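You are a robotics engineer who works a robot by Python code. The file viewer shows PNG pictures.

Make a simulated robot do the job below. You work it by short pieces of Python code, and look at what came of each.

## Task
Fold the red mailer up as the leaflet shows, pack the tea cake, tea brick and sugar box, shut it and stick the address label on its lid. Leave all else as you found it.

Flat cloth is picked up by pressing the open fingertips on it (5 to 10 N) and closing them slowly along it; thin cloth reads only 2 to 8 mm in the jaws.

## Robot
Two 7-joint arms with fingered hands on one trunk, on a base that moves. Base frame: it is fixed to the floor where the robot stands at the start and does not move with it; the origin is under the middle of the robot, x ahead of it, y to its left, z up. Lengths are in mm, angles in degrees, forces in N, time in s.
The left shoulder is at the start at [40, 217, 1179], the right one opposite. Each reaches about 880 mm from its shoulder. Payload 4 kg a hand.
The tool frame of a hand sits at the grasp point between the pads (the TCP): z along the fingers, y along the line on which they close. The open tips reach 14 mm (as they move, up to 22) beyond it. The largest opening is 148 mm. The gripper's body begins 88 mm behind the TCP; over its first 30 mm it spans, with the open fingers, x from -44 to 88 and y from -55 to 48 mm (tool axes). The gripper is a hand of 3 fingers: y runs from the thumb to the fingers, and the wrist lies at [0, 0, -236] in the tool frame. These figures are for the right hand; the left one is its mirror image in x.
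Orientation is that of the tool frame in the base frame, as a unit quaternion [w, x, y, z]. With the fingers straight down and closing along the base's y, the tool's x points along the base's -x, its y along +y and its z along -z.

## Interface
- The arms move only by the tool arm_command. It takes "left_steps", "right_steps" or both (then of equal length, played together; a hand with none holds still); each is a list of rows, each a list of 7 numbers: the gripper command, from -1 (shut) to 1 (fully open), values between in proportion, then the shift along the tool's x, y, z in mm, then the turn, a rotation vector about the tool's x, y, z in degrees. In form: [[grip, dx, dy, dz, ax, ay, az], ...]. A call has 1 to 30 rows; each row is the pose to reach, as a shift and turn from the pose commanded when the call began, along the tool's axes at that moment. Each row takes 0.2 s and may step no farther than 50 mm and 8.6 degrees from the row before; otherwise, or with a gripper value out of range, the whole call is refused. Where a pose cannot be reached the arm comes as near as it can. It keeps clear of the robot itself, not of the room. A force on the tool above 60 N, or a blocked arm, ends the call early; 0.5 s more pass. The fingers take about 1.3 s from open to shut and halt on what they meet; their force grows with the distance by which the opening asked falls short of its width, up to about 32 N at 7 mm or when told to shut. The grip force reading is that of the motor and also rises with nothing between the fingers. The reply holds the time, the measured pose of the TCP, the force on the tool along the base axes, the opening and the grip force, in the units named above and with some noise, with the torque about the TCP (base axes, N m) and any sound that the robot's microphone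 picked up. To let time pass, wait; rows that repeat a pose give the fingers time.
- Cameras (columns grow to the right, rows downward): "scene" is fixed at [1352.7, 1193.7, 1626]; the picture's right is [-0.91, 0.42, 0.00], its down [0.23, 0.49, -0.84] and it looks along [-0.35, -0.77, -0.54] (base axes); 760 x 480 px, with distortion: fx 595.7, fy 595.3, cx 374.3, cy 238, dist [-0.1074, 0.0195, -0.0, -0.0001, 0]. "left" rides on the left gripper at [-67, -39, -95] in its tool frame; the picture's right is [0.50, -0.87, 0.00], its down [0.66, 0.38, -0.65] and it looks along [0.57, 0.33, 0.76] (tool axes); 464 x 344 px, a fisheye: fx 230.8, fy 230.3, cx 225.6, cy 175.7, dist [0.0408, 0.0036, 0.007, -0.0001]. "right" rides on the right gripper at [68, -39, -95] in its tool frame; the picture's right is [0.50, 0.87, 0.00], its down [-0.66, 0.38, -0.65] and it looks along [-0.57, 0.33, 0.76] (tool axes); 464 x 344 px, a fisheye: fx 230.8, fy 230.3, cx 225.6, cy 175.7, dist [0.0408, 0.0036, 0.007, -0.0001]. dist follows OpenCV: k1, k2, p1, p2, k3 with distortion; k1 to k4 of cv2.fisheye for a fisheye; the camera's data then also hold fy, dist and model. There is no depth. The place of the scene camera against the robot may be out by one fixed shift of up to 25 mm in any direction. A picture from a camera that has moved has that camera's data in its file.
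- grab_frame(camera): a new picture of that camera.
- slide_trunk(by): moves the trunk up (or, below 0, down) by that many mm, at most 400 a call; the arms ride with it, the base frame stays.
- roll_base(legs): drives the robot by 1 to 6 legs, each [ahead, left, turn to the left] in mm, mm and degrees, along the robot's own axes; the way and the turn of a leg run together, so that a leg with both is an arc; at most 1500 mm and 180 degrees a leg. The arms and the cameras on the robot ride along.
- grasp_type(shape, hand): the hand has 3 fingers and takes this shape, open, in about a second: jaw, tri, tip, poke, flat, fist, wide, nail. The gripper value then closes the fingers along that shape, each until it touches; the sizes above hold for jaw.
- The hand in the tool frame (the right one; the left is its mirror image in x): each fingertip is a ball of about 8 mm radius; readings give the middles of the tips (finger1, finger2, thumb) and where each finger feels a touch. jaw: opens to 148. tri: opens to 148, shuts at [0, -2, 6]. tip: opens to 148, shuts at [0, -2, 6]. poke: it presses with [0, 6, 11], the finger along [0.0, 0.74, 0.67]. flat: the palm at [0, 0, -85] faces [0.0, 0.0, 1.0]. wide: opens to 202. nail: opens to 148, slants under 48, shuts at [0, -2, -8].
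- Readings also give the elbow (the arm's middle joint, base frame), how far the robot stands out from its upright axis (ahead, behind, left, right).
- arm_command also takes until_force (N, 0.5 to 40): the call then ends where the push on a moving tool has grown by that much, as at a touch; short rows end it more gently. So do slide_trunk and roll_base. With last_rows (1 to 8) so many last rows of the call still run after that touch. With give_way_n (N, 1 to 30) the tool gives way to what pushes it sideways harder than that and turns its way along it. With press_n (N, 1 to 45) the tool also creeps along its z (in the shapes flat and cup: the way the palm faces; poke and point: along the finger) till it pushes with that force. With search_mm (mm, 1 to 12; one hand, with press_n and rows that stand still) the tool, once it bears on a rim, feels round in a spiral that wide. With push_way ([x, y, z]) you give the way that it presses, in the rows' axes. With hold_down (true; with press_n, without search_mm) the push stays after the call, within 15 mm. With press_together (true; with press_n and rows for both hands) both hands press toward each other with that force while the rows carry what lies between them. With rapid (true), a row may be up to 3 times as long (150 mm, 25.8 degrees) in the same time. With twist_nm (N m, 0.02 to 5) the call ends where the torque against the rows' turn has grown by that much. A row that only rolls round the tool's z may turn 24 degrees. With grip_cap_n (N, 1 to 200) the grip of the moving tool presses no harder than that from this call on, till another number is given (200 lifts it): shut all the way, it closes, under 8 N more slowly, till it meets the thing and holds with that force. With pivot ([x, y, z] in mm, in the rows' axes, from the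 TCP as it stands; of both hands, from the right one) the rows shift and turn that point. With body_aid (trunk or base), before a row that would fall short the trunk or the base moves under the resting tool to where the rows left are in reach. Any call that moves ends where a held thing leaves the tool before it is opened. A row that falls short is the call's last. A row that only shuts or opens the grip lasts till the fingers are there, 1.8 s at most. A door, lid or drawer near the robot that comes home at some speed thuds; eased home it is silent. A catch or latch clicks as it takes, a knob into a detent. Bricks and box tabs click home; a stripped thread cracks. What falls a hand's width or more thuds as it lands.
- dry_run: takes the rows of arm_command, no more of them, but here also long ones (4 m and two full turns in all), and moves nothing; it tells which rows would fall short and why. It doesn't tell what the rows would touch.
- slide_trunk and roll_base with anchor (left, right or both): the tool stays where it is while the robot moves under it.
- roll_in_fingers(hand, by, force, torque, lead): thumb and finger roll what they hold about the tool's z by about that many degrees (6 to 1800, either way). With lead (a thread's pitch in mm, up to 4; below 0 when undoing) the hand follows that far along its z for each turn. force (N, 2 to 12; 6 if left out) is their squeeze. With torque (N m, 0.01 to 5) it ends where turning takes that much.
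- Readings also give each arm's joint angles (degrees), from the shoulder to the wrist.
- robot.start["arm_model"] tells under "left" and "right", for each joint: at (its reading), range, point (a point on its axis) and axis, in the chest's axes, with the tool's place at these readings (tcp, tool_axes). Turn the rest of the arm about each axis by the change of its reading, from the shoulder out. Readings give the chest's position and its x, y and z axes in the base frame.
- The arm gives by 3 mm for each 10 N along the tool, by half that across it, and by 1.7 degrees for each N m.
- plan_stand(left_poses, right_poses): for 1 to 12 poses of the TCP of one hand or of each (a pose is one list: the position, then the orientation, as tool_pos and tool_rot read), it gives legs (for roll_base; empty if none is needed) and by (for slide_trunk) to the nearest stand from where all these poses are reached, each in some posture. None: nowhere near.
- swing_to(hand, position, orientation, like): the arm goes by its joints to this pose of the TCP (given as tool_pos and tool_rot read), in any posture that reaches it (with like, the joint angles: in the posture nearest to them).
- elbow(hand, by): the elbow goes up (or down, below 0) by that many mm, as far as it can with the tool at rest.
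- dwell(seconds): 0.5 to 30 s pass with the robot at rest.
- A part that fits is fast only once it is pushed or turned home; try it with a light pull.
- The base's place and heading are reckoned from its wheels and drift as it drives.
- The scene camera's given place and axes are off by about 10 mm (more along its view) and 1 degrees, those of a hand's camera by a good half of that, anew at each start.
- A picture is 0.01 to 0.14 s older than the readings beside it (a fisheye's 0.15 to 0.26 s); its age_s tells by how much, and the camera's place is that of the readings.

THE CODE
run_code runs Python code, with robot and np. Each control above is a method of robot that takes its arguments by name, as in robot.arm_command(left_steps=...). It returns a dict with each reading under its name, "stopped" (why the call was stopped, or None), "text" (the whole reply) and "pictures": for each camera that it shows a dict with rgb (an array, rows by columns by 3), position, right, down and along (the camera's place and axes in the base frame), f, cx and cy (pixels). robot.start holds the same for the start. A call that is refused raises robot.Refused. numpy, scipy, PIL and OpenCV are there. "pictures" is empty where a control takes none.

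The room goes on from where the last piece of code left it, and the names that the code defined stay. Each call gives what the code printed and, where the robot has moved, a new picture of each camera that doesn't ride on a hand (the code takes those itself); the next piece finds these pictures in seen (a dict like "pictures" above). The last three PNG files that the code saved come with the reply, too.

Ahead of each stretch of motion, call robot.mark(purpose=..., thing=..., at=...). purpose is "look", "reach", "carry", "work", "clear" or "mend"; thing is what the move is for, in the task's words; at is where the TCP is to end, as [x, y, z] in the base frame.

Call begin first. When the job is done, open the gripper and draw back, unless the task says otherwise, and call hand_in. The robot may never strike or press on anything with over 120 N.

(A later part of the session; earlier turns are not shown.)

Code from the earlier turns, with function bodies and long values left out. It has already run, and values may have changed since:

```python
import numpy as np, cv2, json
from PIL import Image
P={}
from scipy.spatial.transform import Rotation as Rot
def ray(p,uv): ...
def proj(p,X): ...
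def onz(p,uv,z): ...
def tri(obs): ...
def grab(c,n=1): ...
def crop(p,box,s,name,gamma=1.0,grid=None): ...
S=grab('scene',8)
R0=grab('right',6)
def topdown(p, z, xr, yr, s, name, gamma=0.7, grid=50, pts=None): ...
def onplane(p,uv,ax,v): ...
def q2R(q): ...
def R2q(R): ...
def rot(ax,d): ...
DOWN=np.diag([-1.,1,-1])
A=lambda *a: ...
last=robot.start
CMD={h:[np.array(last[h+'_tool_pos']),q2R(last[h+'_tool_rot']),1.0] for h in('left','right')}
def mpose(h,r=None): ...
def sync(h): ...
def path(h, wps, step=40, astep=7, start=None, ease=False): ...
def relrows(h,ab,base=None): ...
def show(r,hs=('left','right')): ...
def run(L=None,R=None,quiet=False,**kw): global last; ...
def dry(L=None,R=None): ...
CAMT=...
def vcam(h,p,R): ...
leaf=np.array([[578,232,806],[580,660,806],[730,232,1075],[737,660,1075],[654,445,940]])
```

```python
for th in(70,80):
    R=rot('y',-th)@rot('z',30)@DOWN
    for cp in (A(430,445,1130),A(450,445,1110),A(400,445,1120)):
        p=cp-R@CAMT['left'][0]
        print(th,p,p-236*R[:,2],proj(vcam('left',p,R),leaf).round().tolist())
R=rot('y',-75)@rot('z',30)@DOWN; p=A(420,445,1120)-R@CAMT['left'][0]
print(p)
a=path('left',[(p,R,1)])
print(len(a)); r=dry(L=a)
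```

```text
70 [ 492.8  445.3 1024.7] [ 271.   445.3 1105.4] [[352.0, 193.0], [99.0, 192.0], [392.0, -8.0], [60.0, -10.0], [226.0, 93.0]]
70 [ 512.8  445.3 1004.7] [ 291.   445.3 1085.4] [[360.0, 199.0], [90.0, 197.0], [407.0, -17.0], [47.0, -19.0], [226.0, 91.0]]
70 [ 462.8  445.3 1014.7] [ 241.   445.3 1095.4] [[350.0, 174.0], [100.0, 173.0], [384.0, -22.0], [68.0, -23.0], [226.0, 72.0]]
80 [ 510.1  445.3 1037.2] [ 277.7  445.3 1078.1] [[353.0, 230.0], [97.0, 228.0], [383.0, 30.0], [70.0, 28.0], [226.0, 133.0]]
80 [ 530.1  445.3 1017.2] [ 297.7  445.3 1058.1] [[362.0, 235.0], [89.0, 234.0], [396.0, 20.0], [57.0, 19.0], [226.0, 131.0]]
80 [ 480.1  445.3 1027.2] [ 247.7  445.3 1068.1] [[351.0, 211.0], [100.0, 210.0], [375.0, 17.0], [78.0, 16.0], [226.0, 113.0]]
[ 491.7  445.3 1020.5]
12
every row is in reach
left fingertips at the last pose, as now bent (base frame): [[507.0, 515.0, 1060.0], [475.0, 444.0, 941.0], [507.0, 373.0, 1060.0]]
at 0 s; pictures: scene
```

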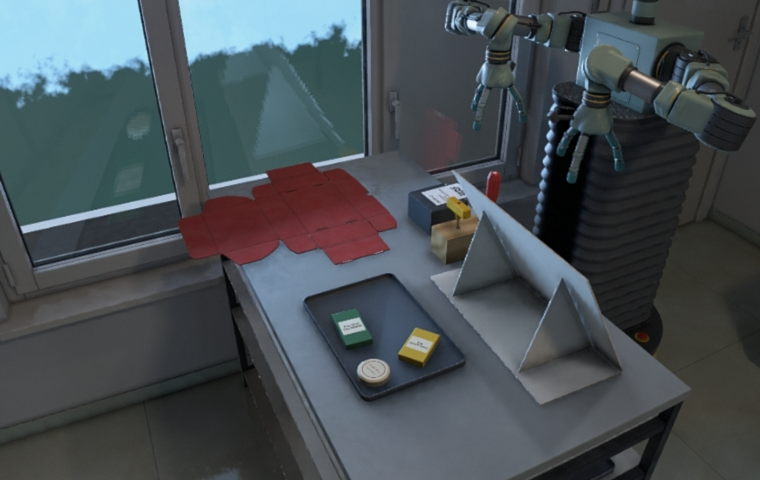

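```python
R=rot('y',-78)@rot('z',30)@DOWN; p=A(425,445,1120)-R@CAMT['left'][0]
robot.mark(purpose='look',thing='leaflet',at=p.tolist())
r=run(L=path('left',[(p,R,1)]))
L1=grab('left',10)
crop(L1,(0,0,464,344),3,'a.png',.8)
def rect(p,o,u,v,w,h,s,name,gamma=.8):
    a,b=np.meshgrid(np.arange(0,w,1/s),np.arange(0,h,1/s))
    X=o+a[...,None]*u+b[...,None]*v
    uv=proj(p,X.reshape(-1,3)).reshape(a.shape+(2,)).astype(np.float32)
    im=cv2.remap(p['rgb'],uv[...,0],uv[...,1],cv2.INTER_LANCZOS4)
    im=(255*(im/255.)**gamma).astype(np.uint8)
    if name: Image.fromarray(im).save(name)
    return im
v=(leaf[1]-leaf[3]);v=v/np.linalg.norm(v)
rect(L1,leaf[3]+A(0,20,0)-v*20,A(0,-1,0),v,470,350,3.4,'b.png');
```

```text
t 4.7 stopped: None
  left [ 501.5  443.9 1024.2] err [-0.3 -1.4 -0.2] aerr 0.1 F [0.1, 0.6, 0.9] w 147.9 gf 0.0 elb [27.0, 497.2, 945.0] q [-10, 48, 23, 130, -160, 54, -52]
  extra {"left joints allow a turn about the tool's z of": [130.0, -280.0]}
at 5 s; pictures: scene, a.png, b.png
```

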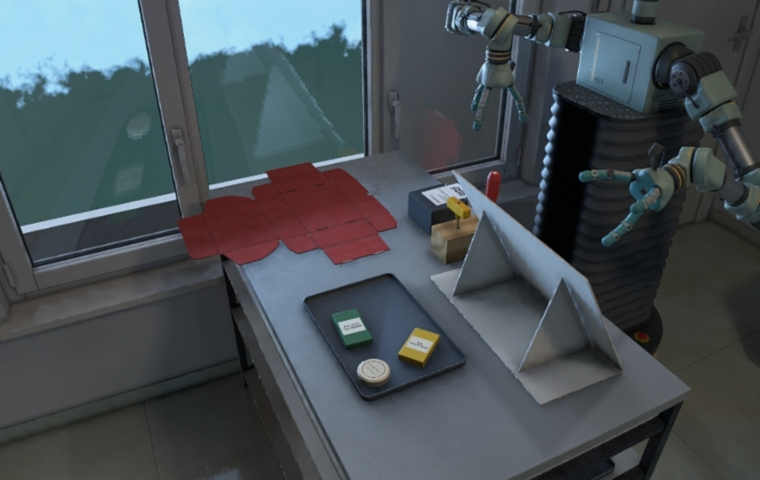

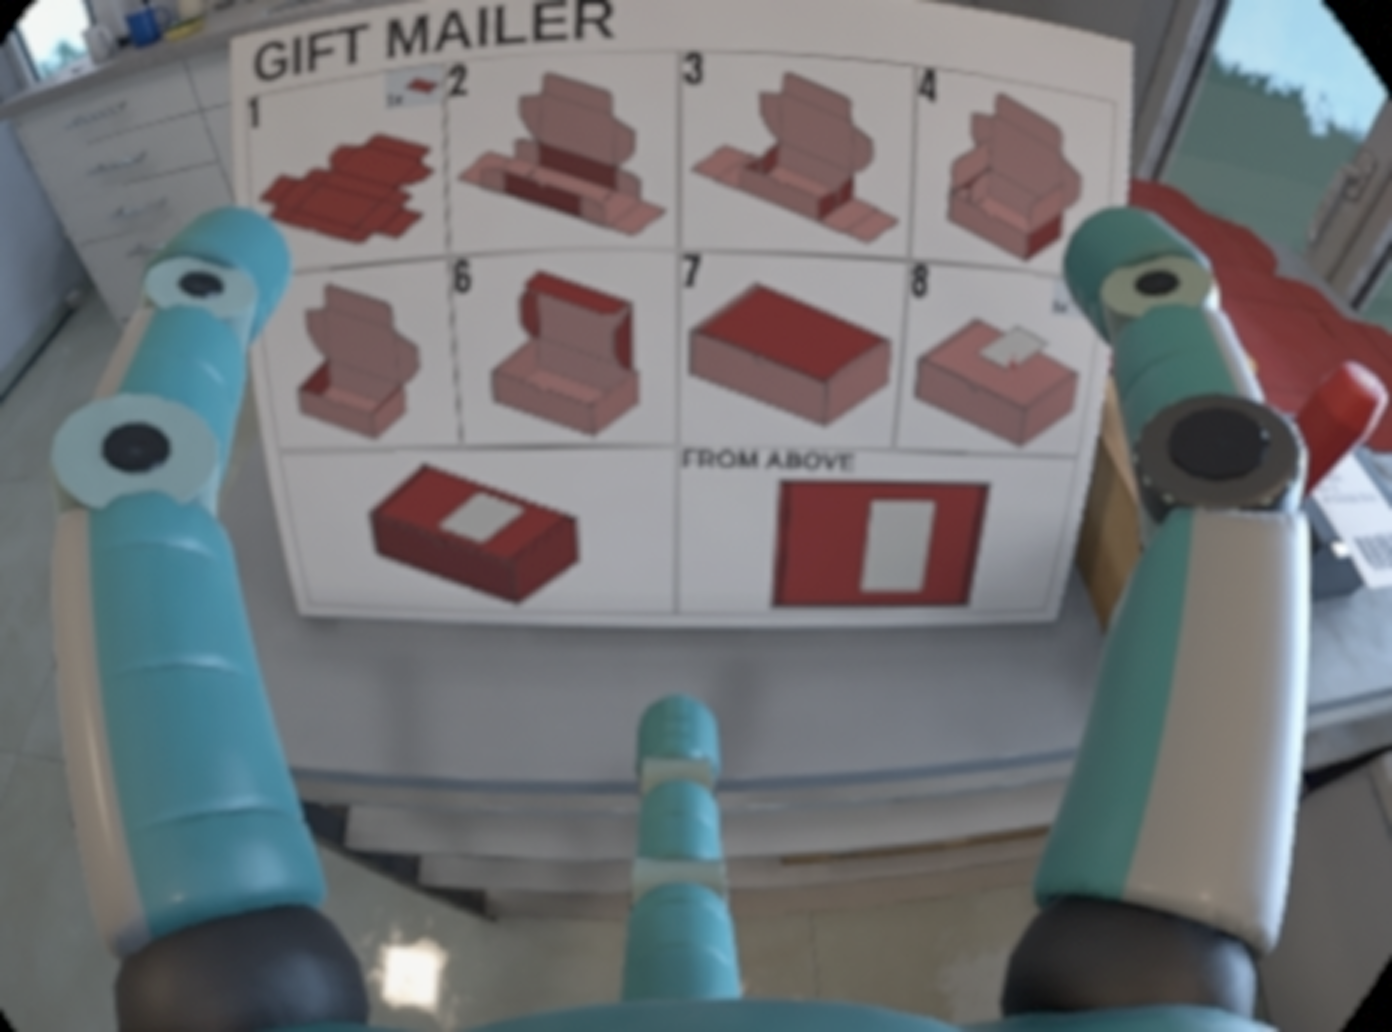

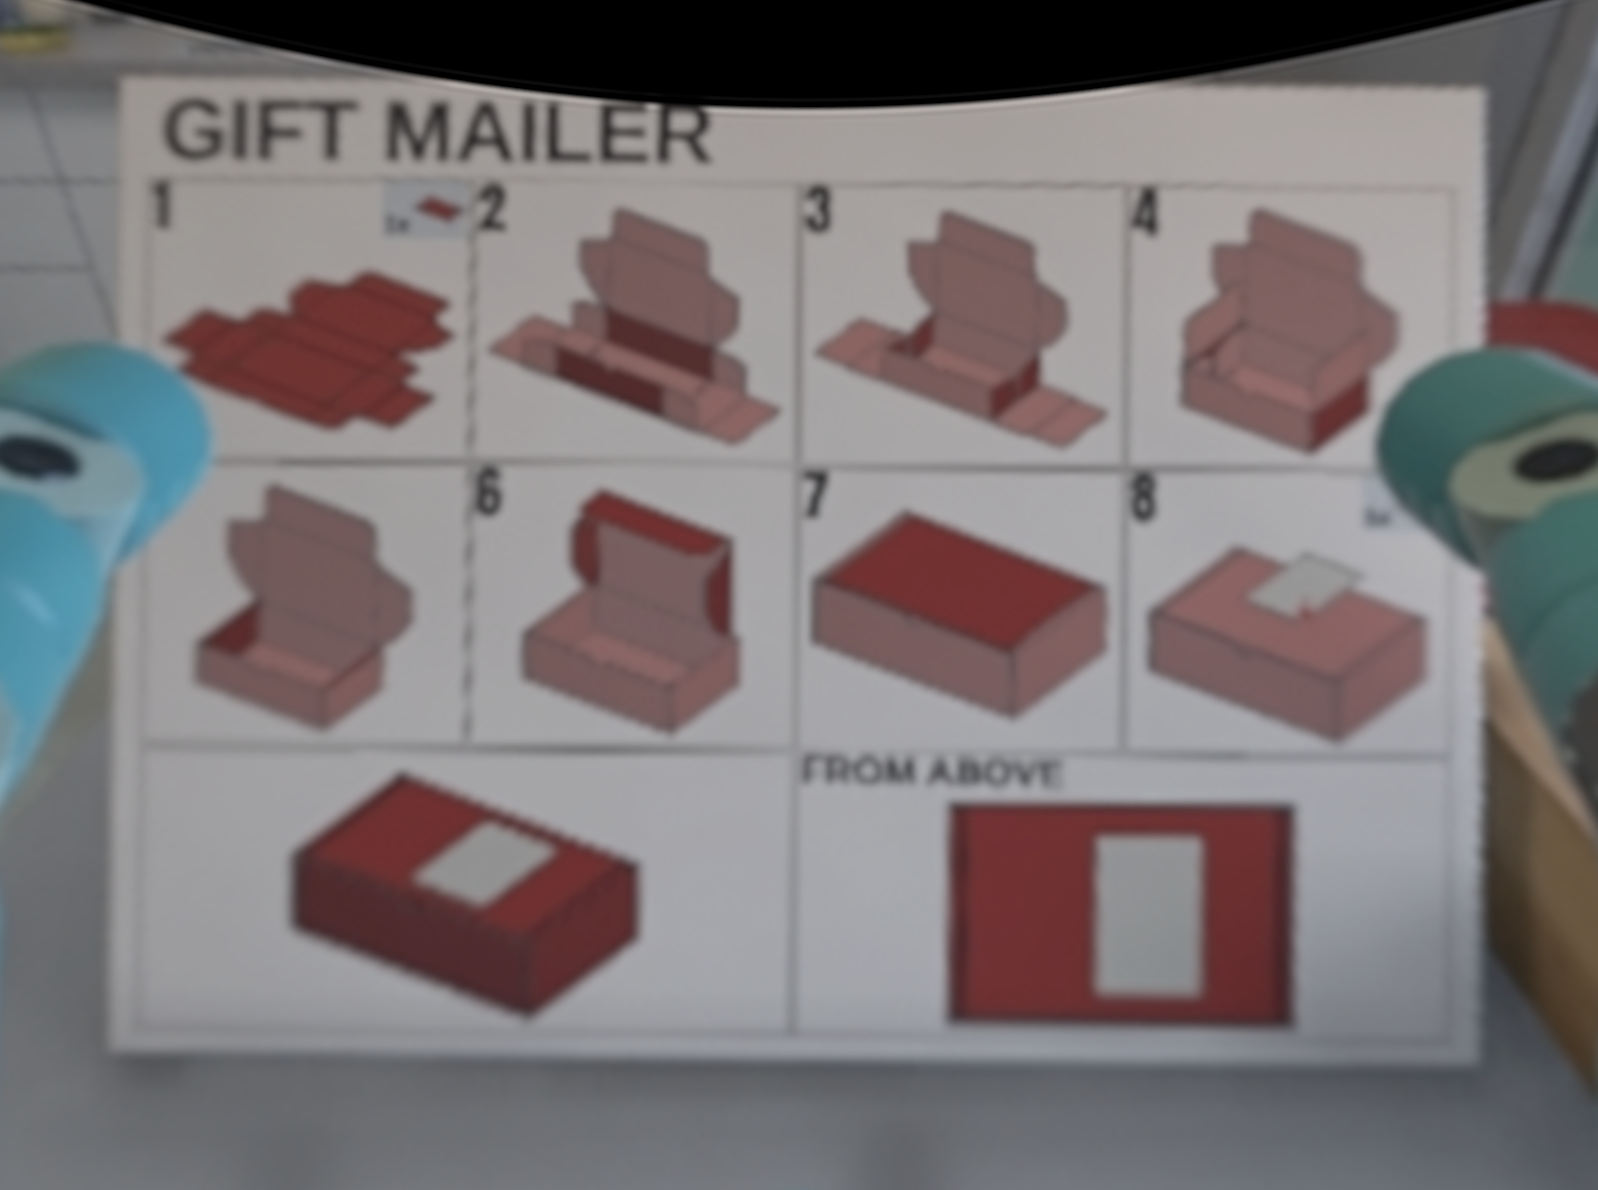

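```python
print('cake mirror',onz(S,[(138,123)],828),onplane(S,[(138,123)],0,1016))
print('sill front',onplane(S,[(5,337),(222,282),(480,207),(535,190)],1,-475))
z=onplane(S,[(222,277)],1,-475)[0,2];print(z)
print('sill back',onz(S,[(25,302),(175,262),(518,177)],z))
for y in(-560,-600):
  print('handles',onplane(S,[(177,130),(183,184),(394,92),(397,138)],1,y))
print('table',onz(S,[(690,389),(398,151),(206,191),(243,266),(350,478)],804))
print('table R',onz(R0,[(2,32),(200,107),(370,198)],804))
print('base',onz(R0,[(275,2),(300,9),(320,10),(345,4)],150),onz(R0,[(320,10)],0),onz(R0,[(320,10)],250))
print('leg',onz(R0,[(146,11),(340,117)],0))
crop(L1,(130,10,400,160),5.5,'a.png',.8)
print(last['text'])
```

```text
cake mirror [[ 1289.3 -1022.4   828. ]] [[  1016.  -10567.4  -2609.1]]
sill front [[1835.  -475.   426.4]
 [1148.8 -475.   428.8]
 [ 126.6 -475.   476.2]
 [-139.9 -475.   493.5]]
448.79591481045077
sill back [[1773.3 -606.   448.8]
 [1278.1 -632.1  448.8]
 [-206.3 -671.6  448.8]]
handles [[1196.  -560.   952.8]
 [1207.2 -560.   773. ]
 [ 470.4 -560.   963.2]
 [ 455.4 -560.   791.8]]
handles [[1192.4 -600.   937.5]
 [1203.9 -600.   753.5]
 [ 450.3 -600.   948. ]
 [ 434.9 -600.   772.7]]
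table [[ 494.2  754.2  804. ]
 [ 515.  -434.2  804. ]
 [1157.1 -420.   804. ]
 [1151.9    5.1  804. ]
 [1145.4  651.9  804. ]]
table R [[ 536.6 -427.3  804. ]
 [ 523.2  -64.2  804. ]
 [ 515.5  362.6  804. ]]
base [[259.4  46.  150. ]
 [224.4 142.5 150. ]
 [176.7 211.  150. ]
 [ 87.2 280.4 150. ]] [[145.4 258.9   0. ]] [[197.6 179.  250. ]]
leg [[ 550.7 -417.5    0. ]
 [ 513.3  729.7    0. ]]
clock: 4.7
left_tool_pos: [501.5, 443.9, 1024.2]
left_tool_rot: [0.608, -0.201, 0.751, -0.162]
left_wrist_force: [0.1, 0.6, 0.9]
left_wrist_torque: [-0.01, 0.02, -0.02]
left_width: 147.9
left_gripper_force: 0.0
left_shape: jaw
left_fingertips: [[-71.7, 41.3, 6.1], [70.3, 40.2, 6.4], [-0.3, -81.9, 5.6]]
left_joint angles: [-9.9, 48.3, 23.0, 129.5, -159.7, 54.3, -52.3]
left_elbow: [27.0, 497.2, 945.0]
right_tool_pos: [449.3, -61.7, 1032.3]
right_tool_rot: [-0.001, 0.001, 1.0, 0.0]
right_wrist_force: [-0.7, -0.8, 0.1]
right_wrist_torque: [0.01, -0.03, -0.02]
right_width: 148.2
right_gripper_force: 0.1
right_shape: jaw
right_fingertips: [[70.7, 41.1, 6.0], [-71.2, 41.1, 6.4], [-0.3, -81.6, 6.1]]
right_joint angles: [98.2, 23.1, -84.2, 105.6, -120.6, 119.1, 133.2]
right_elbow: [385.2, -335.2, 1231.8]
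left joints allow a turn about the tool's z of: [130.0, -280.0]
trunk travel left (down, up): [-350.0, 156.0]
robot x, y, heading: [0.1, 0.8, -0.2]
stands out: [531.0, 276.0, 575.0, 391.0]
chest position: [3.9, 1.9, 1180.6]
chest axes: [[1.0, 0.0, -0.0035], [0.0, 1.0, -0.0013], [0.0035, 0.0013, 1.0]]
at 5 s; pictures: a.png
```

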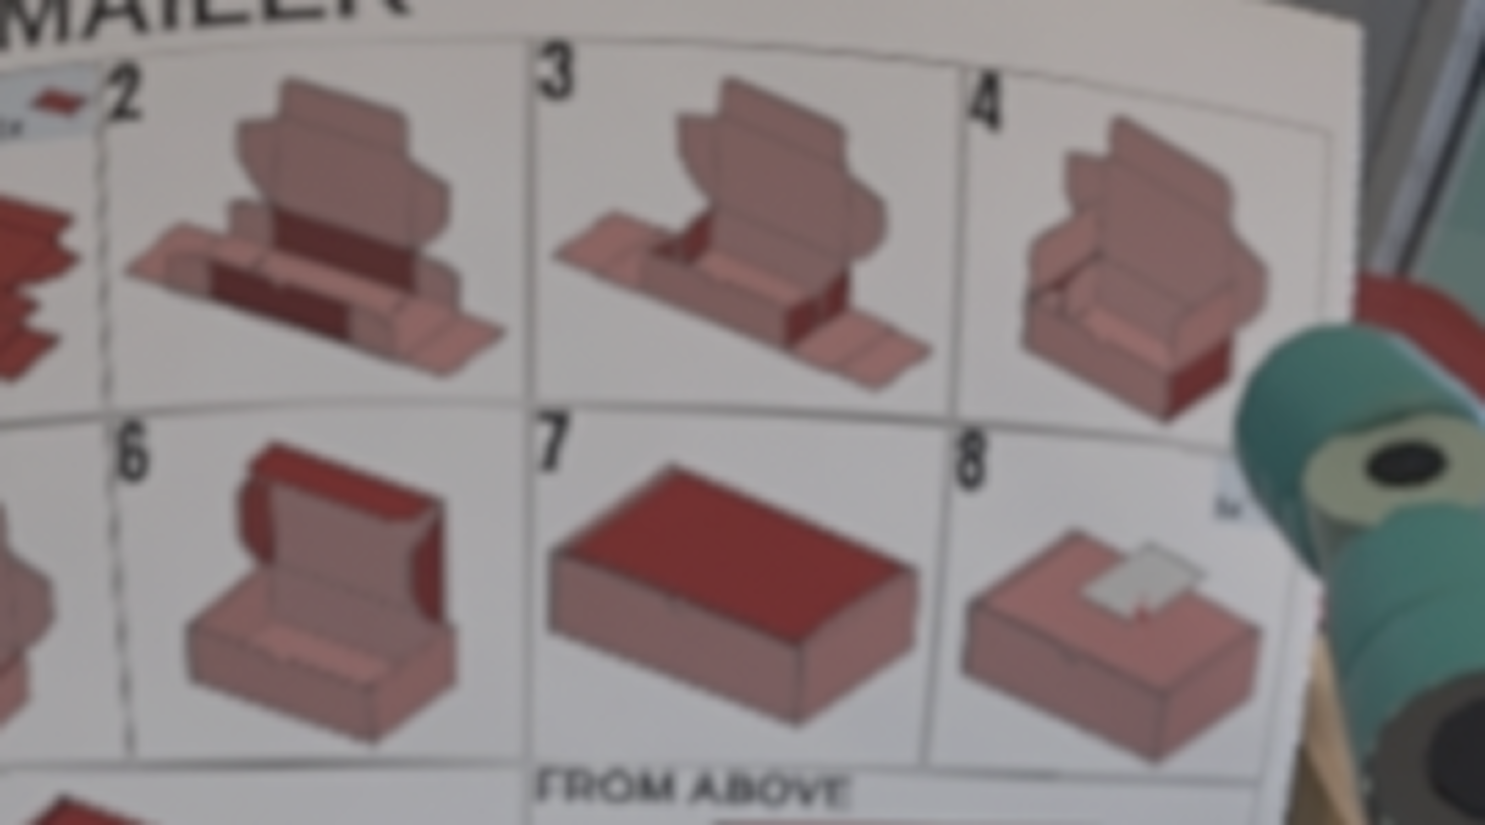

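```python
from scipy.optimize import least_squares
AM=robot.start['arm_model']
def fk(h,q,ch=None):
    m=AM[h]; R=np.eye(3); t=np.zeros(3); pts=[]
    for i in range(7):
        p=np.array(m['point'][i]); a=np.array(m['axis'][i]); pts.append(R@p+t)
        Ri=Rot.from_rotvec(a/np.linalg.norm(a)*np.radians(q[i]-m['at'][i])).as_matrix()
        t=t+R@(p-Ri@p); R=R@Ri
    tcp=R@np.array(m['tcp'])+t; Rt=R@np.array(m['tool_axes']).T
    if ch is None: ch=chest()
    cp,cR=ch
    return cR@tcp+cp,cR@Rt,np.array(pts)@cR.T+cp
def chest(r=None):
    r=r or last; return np.array(r['chest position']),np.array(r['chest axes']).T
def mkchest(x,y,hd,z): return A(x+4,y,z),rot('z',hd)
for h in('left','right'):
    p,R,pts=fk(h,last[h+'_joint angles']);print(p,last[h+'_tool_pos'],pts[3],last[h+'_elbow'],np.linalg.norm(pts[3]-pts[1]),np.linalg.norm(pts[5]-pts[3]))
def ik(h,p,R,q0,ch=None,elb=None,w=0.02):
    rg=np.array(AM[h]['range'])
    def f(q):
        a,B,pts=fk(h,q,ch)
        e=[a-p,200*Rot.from_matrix(R.T@B).as_rotvec(),w*(q-q0)]
        if elb is not None: e.append(.03*(pts[3]-elb))
        return np.concatenate(e)
    s=least_squares(f,np.clip(q0,rg[:,0]+4,rg[:,1]-4),bounds=(rg[:,0]+3,rg[:,1]-3))
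    return s.x,np.linalg.norm(s.fun[:6]),fk(h,s.x,ch)[2]
# finger geometry from right cam (tool frame)
tc=vcam('right',np.zeros(3),np.eye(3))
print(proj(tc,[[0,-82,6],[71,41,6],[-71,41,6]]))
print('thumb',onplane(tc,[(77,108),(63,167)],0,10),onplane(tc,[(85,98),(70,140),(65,195),(80,305),(90,335)],0,0))
print(onplane(tc,[(66,98),(105,98),(35,195),(86,195),(52,320),(130,305)],0,0))
```

```text
[ 497.4  444.2 1028.6] [501.5, 443.9, 1024.2] [ 26.  497.9 945.8] [27.0, 497.2, 945.0] 366.4689045113318 279.3178136404965
[ 443.2  -61.3 1035.7] [449.3, -61.7, 1032.3] [ 382.3 -331.4 1234.4] [385.2, -335.2, 1231.8] 366.3931145502278 279.37608652938377
[[ 85.3 101.6]
 [365.1 101.4]
 [225.3 244.2]]
thumb [[ 10.  -76.  -15.6]
 [ 10.  -63.7 -47. ]] [[  0.  -83.9   9. ]
 [  0.  -73.1 -24.2]
 [  0.  -61.3 -49.6]
 [  0.  -43.6 -81.1]
 [  0.  -39.  -88. ]]
[[  0.  -91.5   2.2]
 [  0.  -75.5  17. ]
 [  0.  -70.3 -54.4]
 [  0.  -54.9 -46.1]
 [  0.  -49.2 -87.4]
 [  0.  -30.4 -77. ]]
at 5 s; pictures: none, as the robot has not moved
```

```python
def ori(psi,tau,sig): return rot('z',psi)@rot('y',-tau)@rot('z',sig)@DOWN
def segpts(a,b,n=12): return np.linspace(a,b,n)
OBS={'sd':segpts(A(569,160,870),A(569,160,995),8),'T':segpts(A(660,120,935),A(660,200,935),6),
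 'leaf':np.vstack([segpts(A(578,232,806),A(730,232,1075),15),segpts(A(730,232,1075),A(737,660,1075),20)]),
 'disp':np.array([[x,y,878] for x in(560,600,645,685) for y in(-28,20,72)],float)}
def clear(h,pts,p,R):
    cam=p+R@CAMT[h][0]
    S_=[(segpts(pts[1],pts[3]),58),(pts[3][None],70),(segpts(pts[3],pts[5]),48),(segpts(pts[5],p-R[:,2]*100),52),(cam[None],25)]
    out={}
    for k,o in OBS.items():
        out[k]=int(min(np.linalg.norm(s[:,None]-o[None],axis=2).min()-r for s,r in S_)-12)
    out['ymin']=int(min(s[:,1].min()-r for s,r in S_))
    return out
def swivels(h,p,R,ch,n=8,seed=0):
    rng=np.random.default_rng(seed); rg=np.array(AM[h]['range']); res=[]
    for i in range(n):
        q0=A(rng.uniform(20,120),rng.uniform(0,60),rng.uniform(-120,20),60,rng.uniform(-150,150),rng.uniform(-100,100),rng.uniform(-120,120))
        q,e,pts=ik(h,p,R,q0,ch,w=.003)
        if e<2: res.append((pts[3][2],q,pts))
    for z,q,pts in sorted(res,key=lambda t:t[0]): print('   ',q.round().astype(int),pts[3].round(),clear(h,pts,p,R))
    if not res: print('    none; reach',np.linalg.norm(p-236*R[:,2]-fk(h,q0,ch)[2][1]))
ch=mkchest(215,-40,0,1180)
print('L hold');swivels('left',A(915,-115,822),ori(-40,40,30),ch)
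print('R nail');swivels('right',A(755,-240,812),ori(0,5,-90),ch)
print('R nail2');swivels('right',A(755,-240,812),ori(0,5,90),ch)
```

```text
L hold
    [ 63   2 -68  52  67 -57 142] [ 586.  161. 1027.] {'sd': -46, 'T': 26, 'leaf': 42, 'disp': 76, 'ymin': -139}
    [  69    4  -83   52 -131   49  -60] [ 597.  169. 1054.] {'sd': -16, 'T': 42, 'leaf': 40, 'disp': 89, 'ymin': -139}
    [  70    4  -86   52 -129   47  -59] [ 599.  169. 1059.] {'sd': -10, 'T': 45, 'leaf': 41, 'disp': 92, 'ymin': -139}
    [  80    2 -111   52 -108   33  -48] [ 612.  162. 1107.] {'sd': 38, 'T': 75, 'leaf': 55, 'disp': 99, 'ymin': -139}
    [  81    2 -114   52 -104   31  -47] [ 614.  159. 1114.] {'sd': 45, 'T': 79, 'leaf': 58, 'disp': 99, 'ymin': -139}
    [  91   -6 -144   52  -60   13  -53] [ 615.  120. 1162.] {'sd': 96, 'T': 108, 'leaf': 100, 'disp': 99, 'ymin': -139}
R nail
    [ 39  14 -22  90 135 161 133] [ 502. -334.  923.] {'sd': 322, 'T': 260, 'leaf': 372, 'disp': 110, 'ymin': -403}
    [ 70  36 -83  90 100 -99  85] [ 550. -447. 1077.] {'sd': 322, 'T': 260, 'leaf': 372, 'disp': 110, 'ymin': -517}
    [  81   36 -101   90  102  -85   82] [ 563. -446. 1126.] {'sd': 322, 'T': 260, 'leaf': 372, 'disp': 110, 'ymin': -516}
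    [  87   34 -112   90 -118   76 -142] [ 571. -439. 1156.] {'sd': 322, 'T': 260, 'leaf': 372, 'disp': 110, 'ymin': -508}
    [  99   27 -134   90 -100   57 -136] [ 587. -406. 1216.] {'sd': 322, 'T': 260, 'leaf': 372, 'disp': 110, 'ymin': -476}
    [ 104   22 -144   90  115  -47   70] [ 593. -381. 1243.] {'sd': 322, 'T': 260, 'leaf': 372, 'disp': 110, 'ymin': -450}
R nail2
    [ 40  15 -24  90 139 158 -44] [ 503. -340.  926.] {'sd': 370, 'T': 305, 'leaf': 408, 'disp': 159, 'ymin': -409}
    [ 43  21 -34  90 161 145 -24] [ 511. -374.  947.] {'sd': 370, 'T': 305, 'leaf': 408, 'disp': 159, 'ymin': -444}
    [  71   36  -84   90 -140   98   25] [ 551. -448. 1081.] {'sd': 370, 'T': 305, 'leaf': 408, 'disp': 159, 'ymin': -517}
    [ 72  36 -87  90 101 -96 -95] [ 553. -448. 1088.] {'sd': 370, 'T': 305, 'leaf': 408, 'disp': 159, 'ymin': -518}
    [  73   36  -88   90 -136   95   27] [ 554. -448. 1092.] {'sd': 370, 'T': 305, 'leaf': 408, 'disp': 159, 'ymin': -518}
    [  91   33 -117   90 -114   71   40] [ 576. -433. 1172.] {'sd': 370, 'T': 305, 'leaf': 408, 'disp': 159, 'ymin': -502}
    [  93   32 -121   90 -111   68   41] [ 578. -428. 1181.] {'sd': 370, 'T': 305, 'leaf': 408, 'disp': 159, 'ymin': -498}
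    [  97   29 -128   90  108  -62 -104] [ 583. -417. 1202.] {'sd': 370, 'T': 305, 'leaf': 408, 'disp': 159, 'ymin': -486}
at 5 s; pictures: none, as the robot has not moved
```

```python
robot.mark(purpose='reach',thing='red mailer',at=[720,-240,900])
last=robot.slide_trunk(by=60); sync('left');sync('right'); show(last)
last=robot.grasp_type(shape='nail',hand='right'); print(last['text'])
R1=grab('right',3);crop(R1,(0,0,464,344),3,'a.png',.8)
```

```text
t 6.0 stopped: None
  left [ 501.5  444.6 1082.3] err [0. 0. 0.] aerr 0.0 F [0.6, 0.4, -0.6] w 147.9 gf 0.1 elb [29.0, 495.2, 1001.4] q [-10, 48, 23, 130, -159, 55, -53]
  right [ 447.1  -61.2 1092.3] err [0. 0. 0.] aerr 0.0 F [0.2, 0.1, -0.4] w 148.2 gf 0.0 elb [384.9, -333.7, 1294.1] q [98, 23, -84, 106, -120, 119, 133]
clock: 6.9
left_tool_pos: [503.1, 443.8, 1084.8]
left_tool_rot: [0.608, -0.201, 0.751, -0.162]
left_wrist_force: [1.0, -1.1, -0.9]
left_wrist_torque: [0.01, 0.0, -0.02]
left_width: 147.9
left_gripper_force: 0.0
left_shape: jaw
left_fingertips: [[-71.7, 41.3, 6.1], [70.3, 40.2, 6.4], [-0.3, -81.9, 5.6]]
left_joint angles: [-9.6, 48.1, 23.3, 129.6, -159.4, 54.9, -52.9]
left_elbow: [26.2, 493.7, 1004.6]
right_tool_pos: [448.8, -59.9, 1092.3]
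right_tool_rot: [-0.001, 0.001, 1.0, 0.0]
right_wrist_force: [-1.1, -0.4, -0.2]
right_wrist_torque: [-0.01, 0.02, -0.02]
right_width: 148.2
right_gripper_force: 0.0
right_shape: nail
right_fingertips: [[70.7, 41.1, 6.0], [-71.2, 41.1, 6.4], [-0.3, -81.6, 6.1]]
right_joint angles: [98.5, 23.1, -84.3, 105.6, -120.4, 119.0, 133.3]
right_elbow: [383.2, -329.5, 1294.6]
trunk travel left (down, up): [-410.0, 96.0]
robot x, y, heading: [0.1, 0.8, -0.2]
stands out: [531.0, 276.0, 574.0, 390.0]
chest position: [4.5, 1.4, 1238.8]
chest axes: [[1.0, 0.0, -0.0035], [0.0, 1.0, -0.0014], [0.0035, 0.0014, 1.0]]
at 7 s; pictures: scene, a.png
```

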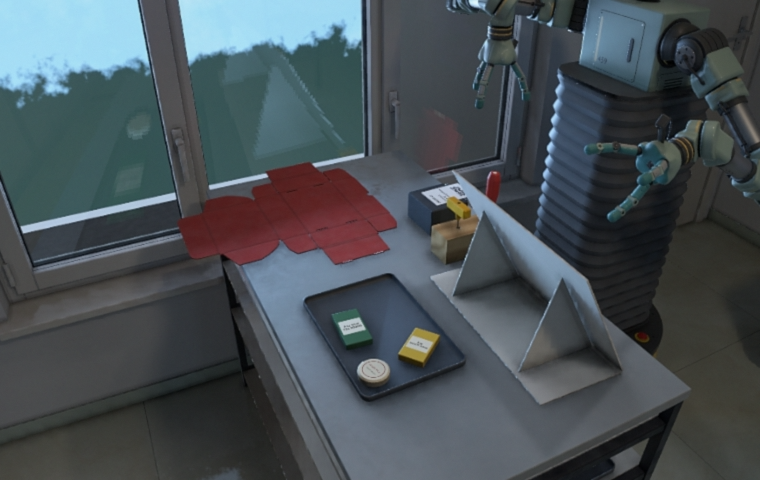

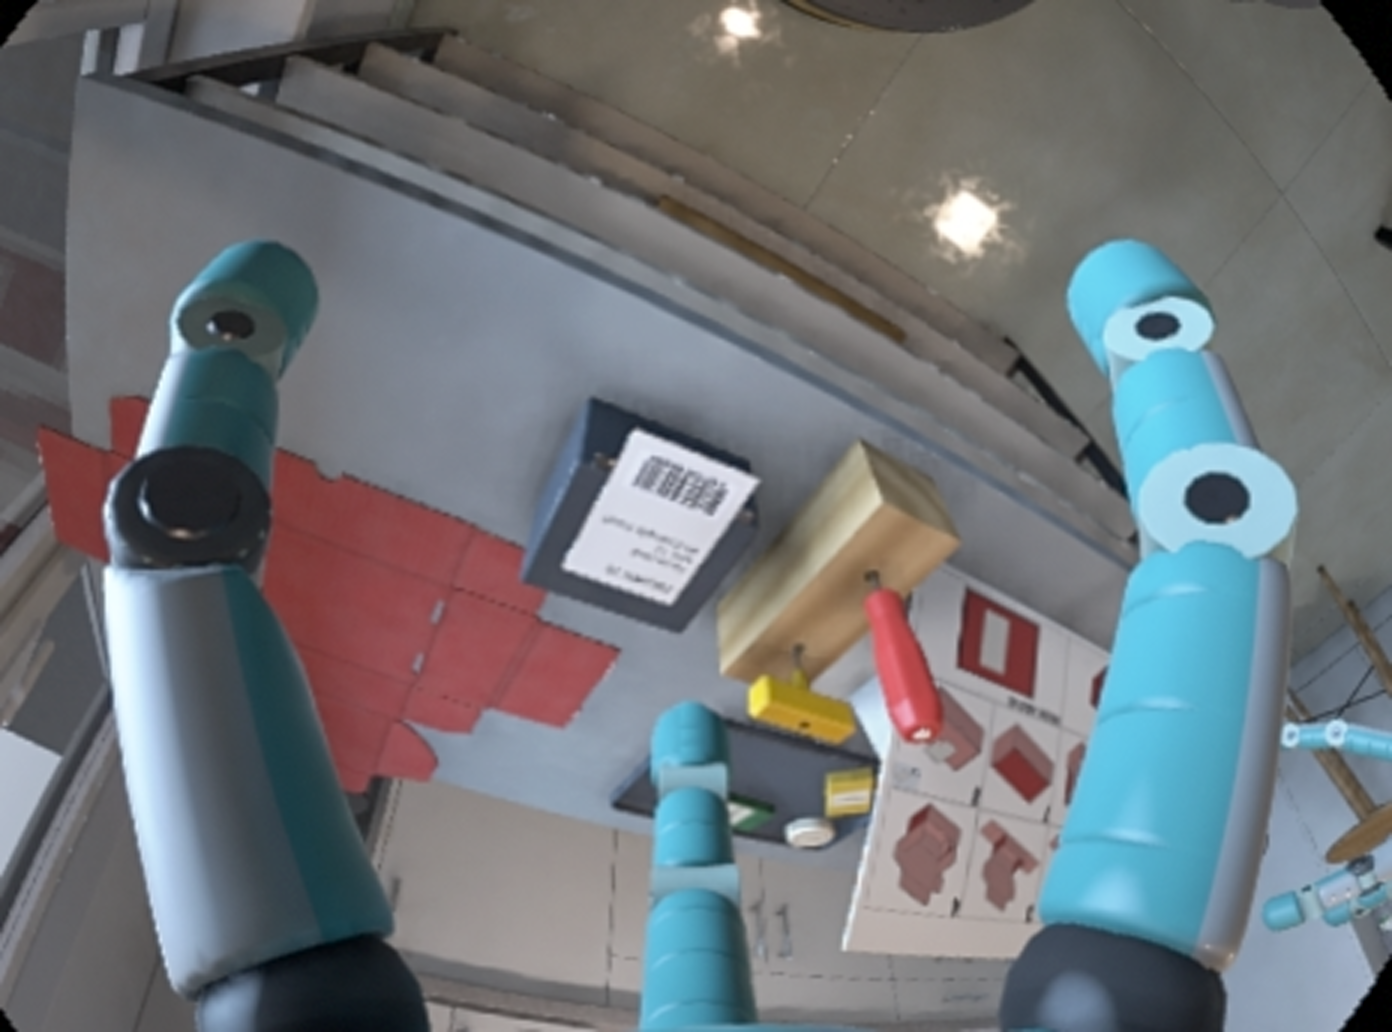

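```python
sync('left');sync('right')
RL=ori(-20,25,30); RR=ori(0,5,40)
a=path('left',[(A(500,350,1100),CMD['left'][1]@Rot.from_rotvec(Rot.from_matrix(CMD['left'][1].T@RL).as_rotvec()*.4).as_matrix(),.2),(A(540,130,1070),RL,-1)])
b=path('right',[(A(500,-140,1050),RR,-.46,len(a))])
print(len(a),len(b));dry(a,b)
robot.mark(purpose='reach',thing='red mailer',at=[540,130,1070])
r=run(a,b)
print(r['left_fingertips'],r['right_fingertips'],r['stands out'])
R2=grab('right',4);L2=grab('left',4)
crop(R2,(0,0,464,344),3,'a.png',.8);crop(L2,(0,0,464,344),3,'b.png',.8)
```

```text
10 10
every row is in reach
left fingertips at the last pose, as now bent (base frame): [[600.0, 184.0, 1083.0], [471.0, 156.0, 1031.0], [551.0, 51.0, 1083.0]]
right fingertips at the last pose, as now bent (base frame): [[418.0, -156.0, 1038.0], [527.0, -65.0, 1048.0], [551.0, -205.0, 1050.0]]
t 10.4 stopped: None
  left [ 539.4  127.6 1068. ] err [-0.6 -2.4 -2. ] aerr 0.4 F [-0.4, 0.1, 0.3] w 0.0 gf 3.3 elb [347.2, 410.8, 1193.3] q [79, 36, -67, 114, -150, 114, -46]
  right [ 499.9 -140.7 1051.2] err [-0.1 -0.7  1.2] aerr 0.2 F [0.7, 0.6, -0.4] w 38.9 gf 0.0 elb [357.2, -396.5, 1288.2] q [99, 34, -94, 106, -121, 106, 88]
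  extra {"left joints allow a turn about the tool's z of": [160.0, -230.0], "right joints allow a turn about the tool's z of": [110.0, -260.0]}
[[-6.6, 4.2, 7.8], [6.9, 4.3, 8.4], [0.3, -9.2, 6.2]] [[24.1, 14.6, -7.9], [-24.0, 13.6, -7.4], [0.1, -28.5, -8.0]] [584.0, 276.0, 485.0, 458.0]
at 10 s; pictures: scene, a.png, b.png
```

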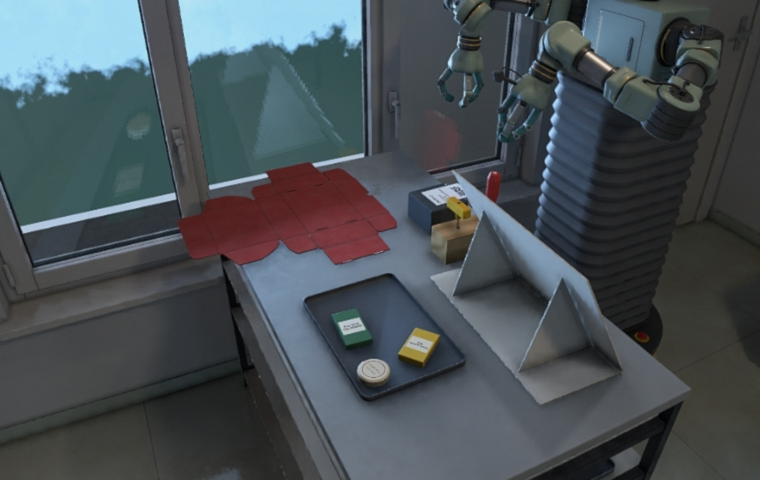

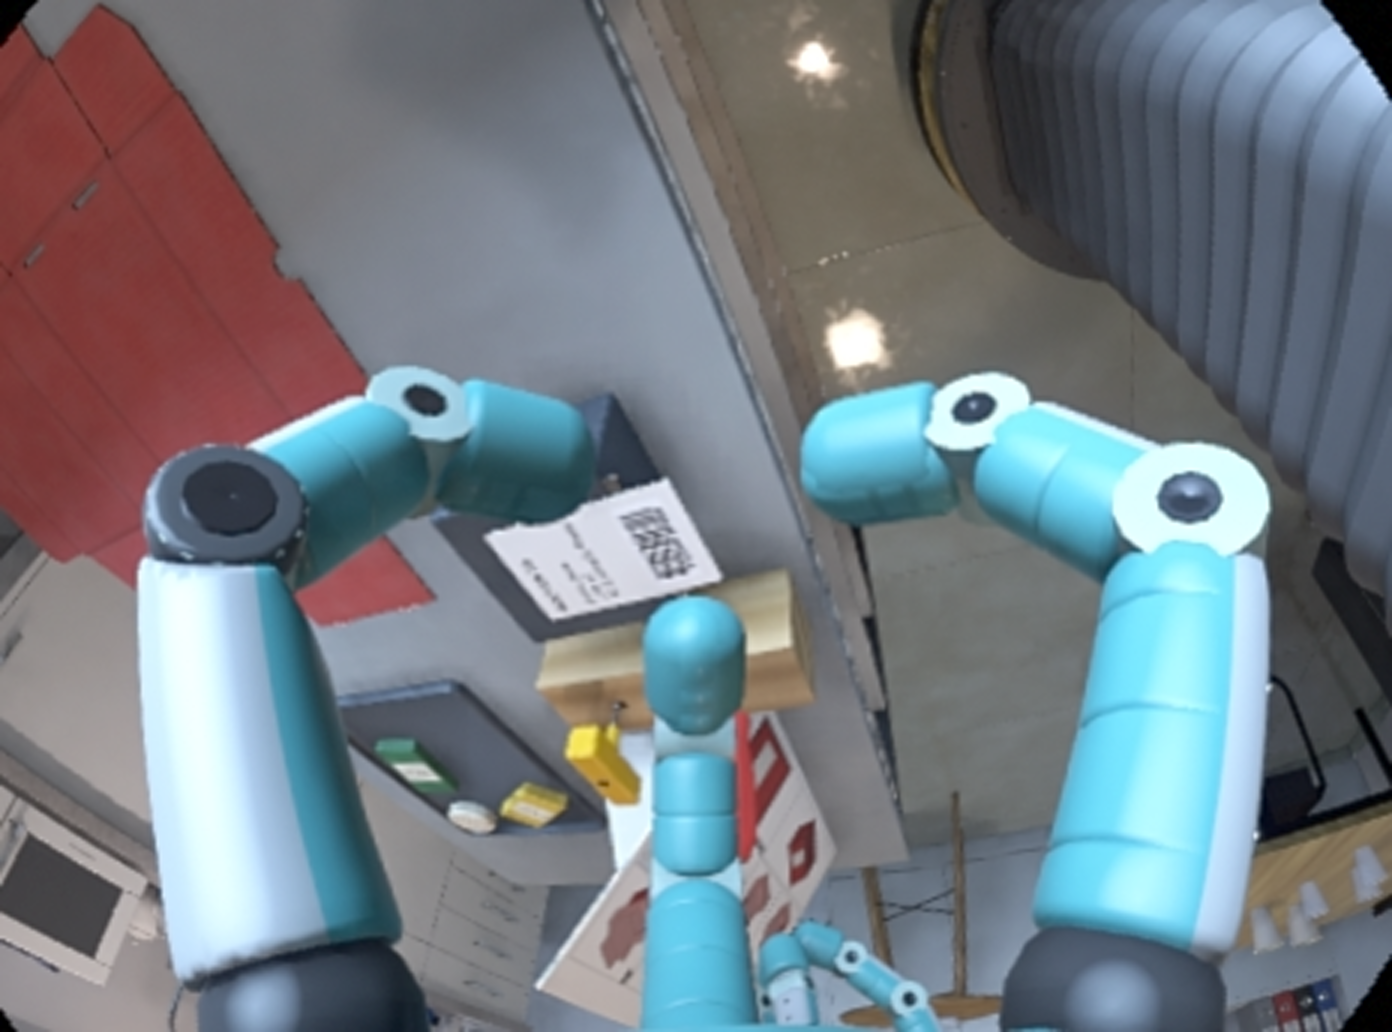

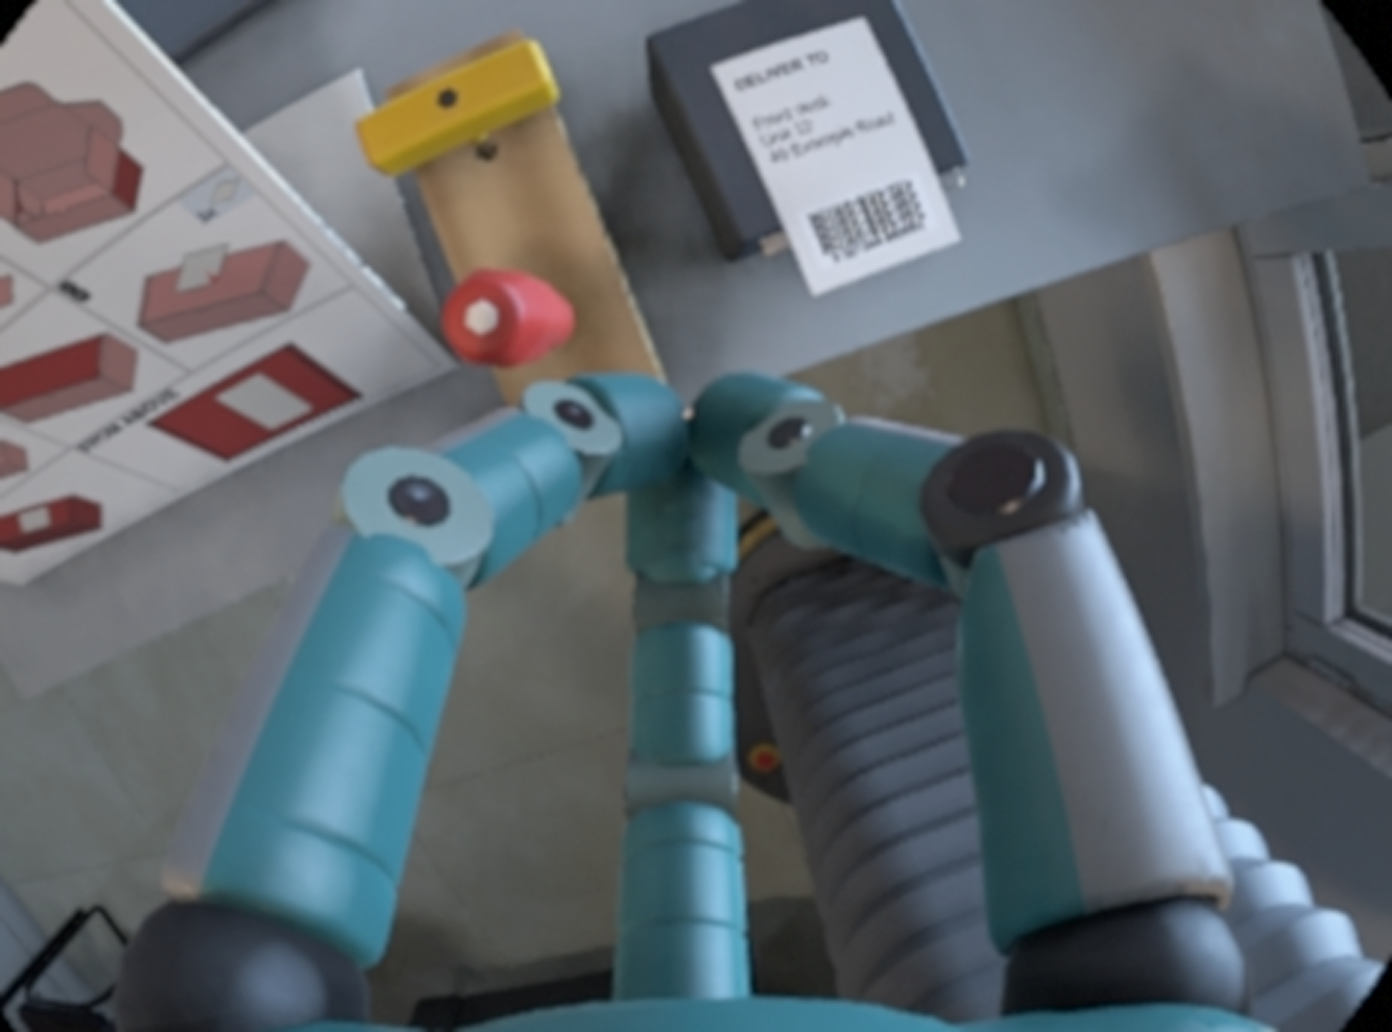

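```python
print('corner',tri([(R2,(301,286)),(L2,(6,232)),(S,(690,389))]))
print('lab',tri([(R2,(162,178.5)),(L2,(288,6)),(R0,(183.3,213)),(R1,(187.5,190))]))
print('lab',tri([(R2,(184,206.5)),(L2,(237,22.5)),(R0,(223.5,225.5)),(R1,(223,201.5))]))
print('lab',tri([(R2,(222,159.5)),(L2,(320,79)),(R0,(209.5,166)),(R1,(211,143))]))
print('lab',tri([(R2,(240.5,193)),(L2,(271,98)),(R0,(256.5,183)),(R1,(253.5,159))]))
print('m1',tri([(R2,(144.5,200.5)),(R0,(205.5,234.5)),(R1,(206.5,216.5)),(S,(389,248.7))]))
print('stand corner',tri([(L2,(120,23)),(S,(429.5,277))]))
for z in(804,):
  print(onz(R2,[(195,0),(240,130),(301,286)],z),onz(L2,[(265,123),(420,75)],z))
crop(R2,(0,0,160,220),5,'a.png',.8,20)
topdown(R2,806,(680,1100),(-480,120),2.4,'b.png');
```

```text
corner (array([512.9, 755.3, 801.1]), [array([0.3, 2.7]), array([2.4, 3.4]), array([-6.8,  4.8])])
lab (array([682. , -13. , 873.9]), [array([-2.8,  1.4]), array([-1. ,  4.5]), array([-0.1,  0.4]), array([-1. , -0.4])])
lab (array([677.7,  63.2, 873.4]), [array([-2.3,  0.9]), array([-0.8,  4.9]), array([-0.7,  0. ]), array([-0.6,  0.3])])
lab (array([568.9, -21.2, 871.2]), [array([-3.1,  0.8]), array([-1.1,  5.1]), array([-0.9,  0. ]), array([-1.1,  0.3])])
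lab (array([563.1,  56.1, 870.9]), [array([-2.2,  0.3]), array([-1.2,  5.8]), array([-0.8,  0.1]), array([-2. ,  0.7])])
m1 (array([806.4,  87.5, 809.1]), [array([1.4, 0.4]), array([0.1, 0.3]), array([-0.1, -0.5]), array([-1.5, -0.5])])
stand corner (array([779.1, 233.8, 813.6]), [array([-1.4,  5.1]), array([-3.7, -1.4])])
[[ 526.8 -240.4  804. ]
 [ 536.6  -24.8  804. ]
 [ 511.   713.8  804. ]] [[ 533.8   61.   804. ]
 [ 535.  -287.8  804. ]]
at 10 s; pictures: a.png, b.png
```

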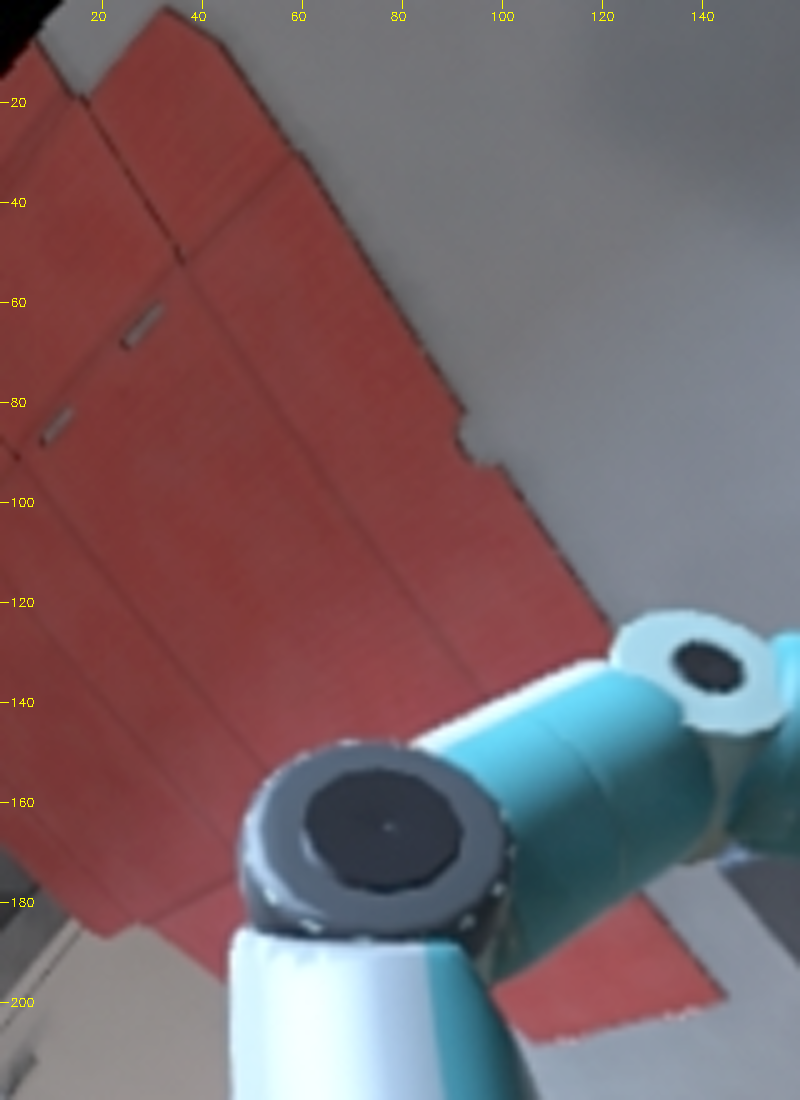

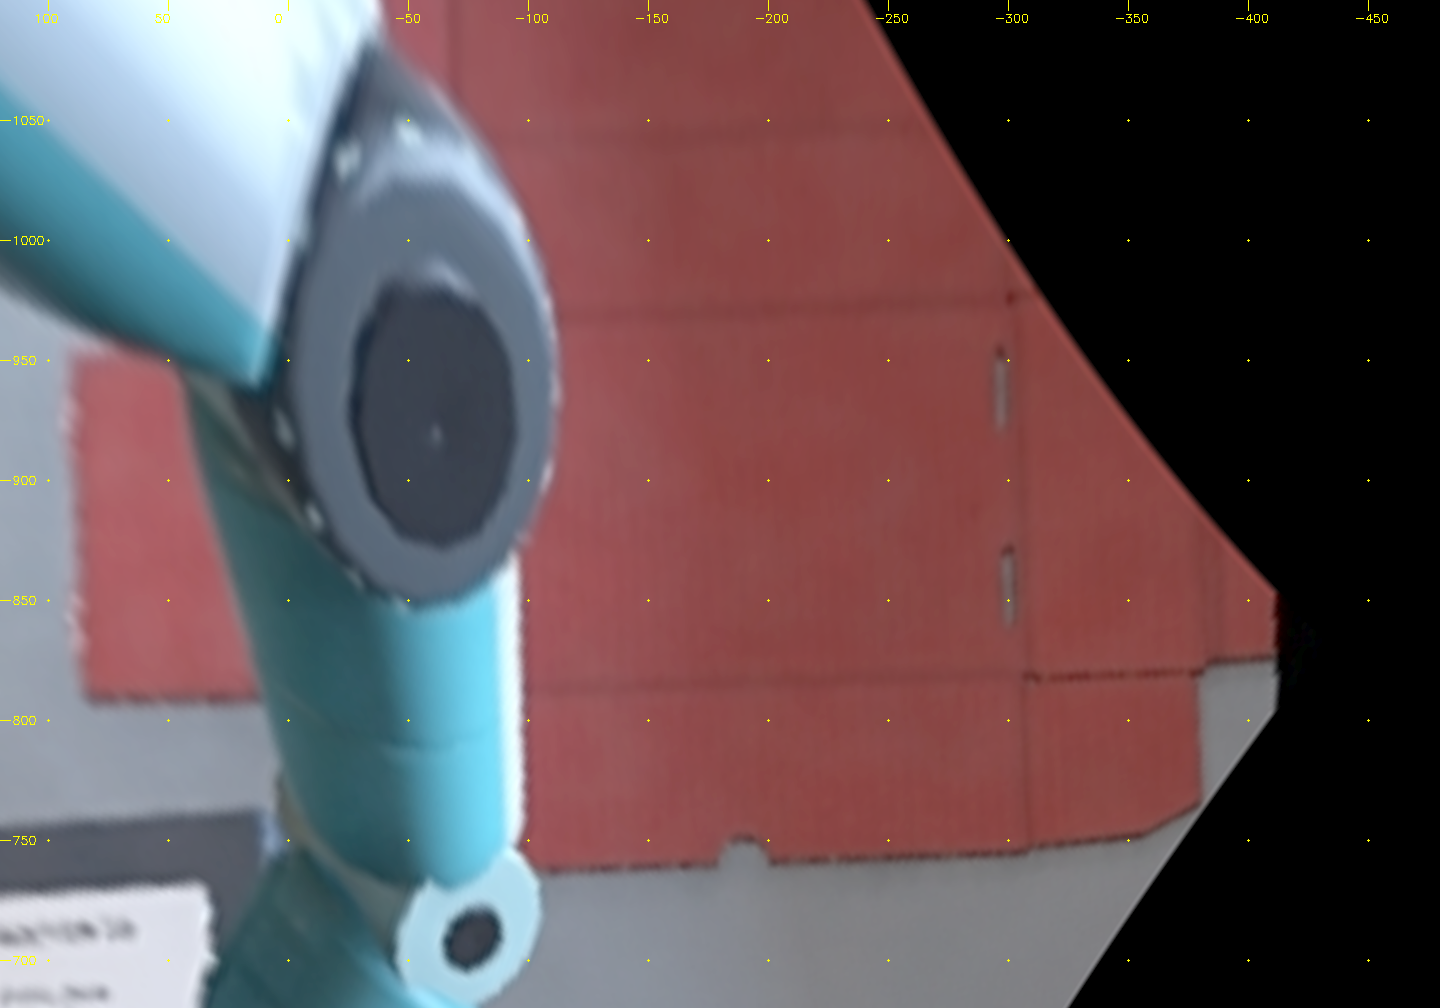

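```python
robot.mark(purpose='reach',thing='red mailer',at=[730,-140,1050])
last=robot.roll_base(legs=[[230,0,0]]); sync('left');sync('right'); show(last); print(last['robot x, y, heading'],last['chest position'],last['stands out'])
R3=grab('right',4);L3=grab('left',4);S3=grab('scene',4)
crop(R3,(0,0,464,344),3,'a.png',.8);crop(L3,(0,0,464,344),3,'b.png',.8)
```

```text
t 13.4 stopped: None
  left [ 770.9  127.  1068.9] err [0. 0. 0.] aerr 0.0 F [-0.1, 0.2, -0.4] w 0.0 gf 32.3 elb [580.6, 412.2, 1194.2] q [79, 36, -67, 114, -150, 114, -46]
  right [ 728.3 -142.5 1050.8] err [0. 0. 0.] aerr 0.0 F [0.7, 0.2, -0.8] w 38.9 gf 0.0 elb [585.4, -396.9, 1290.0] q [99, 34, -94, 106, -121, 106, 88]
[231.3, 4.6, -0.3] [237.3, 0.9, 1240.6] [584.0, 276.0, 485.0, 458.0]
at 13 s; pictures: scene, a.png, b.png
```

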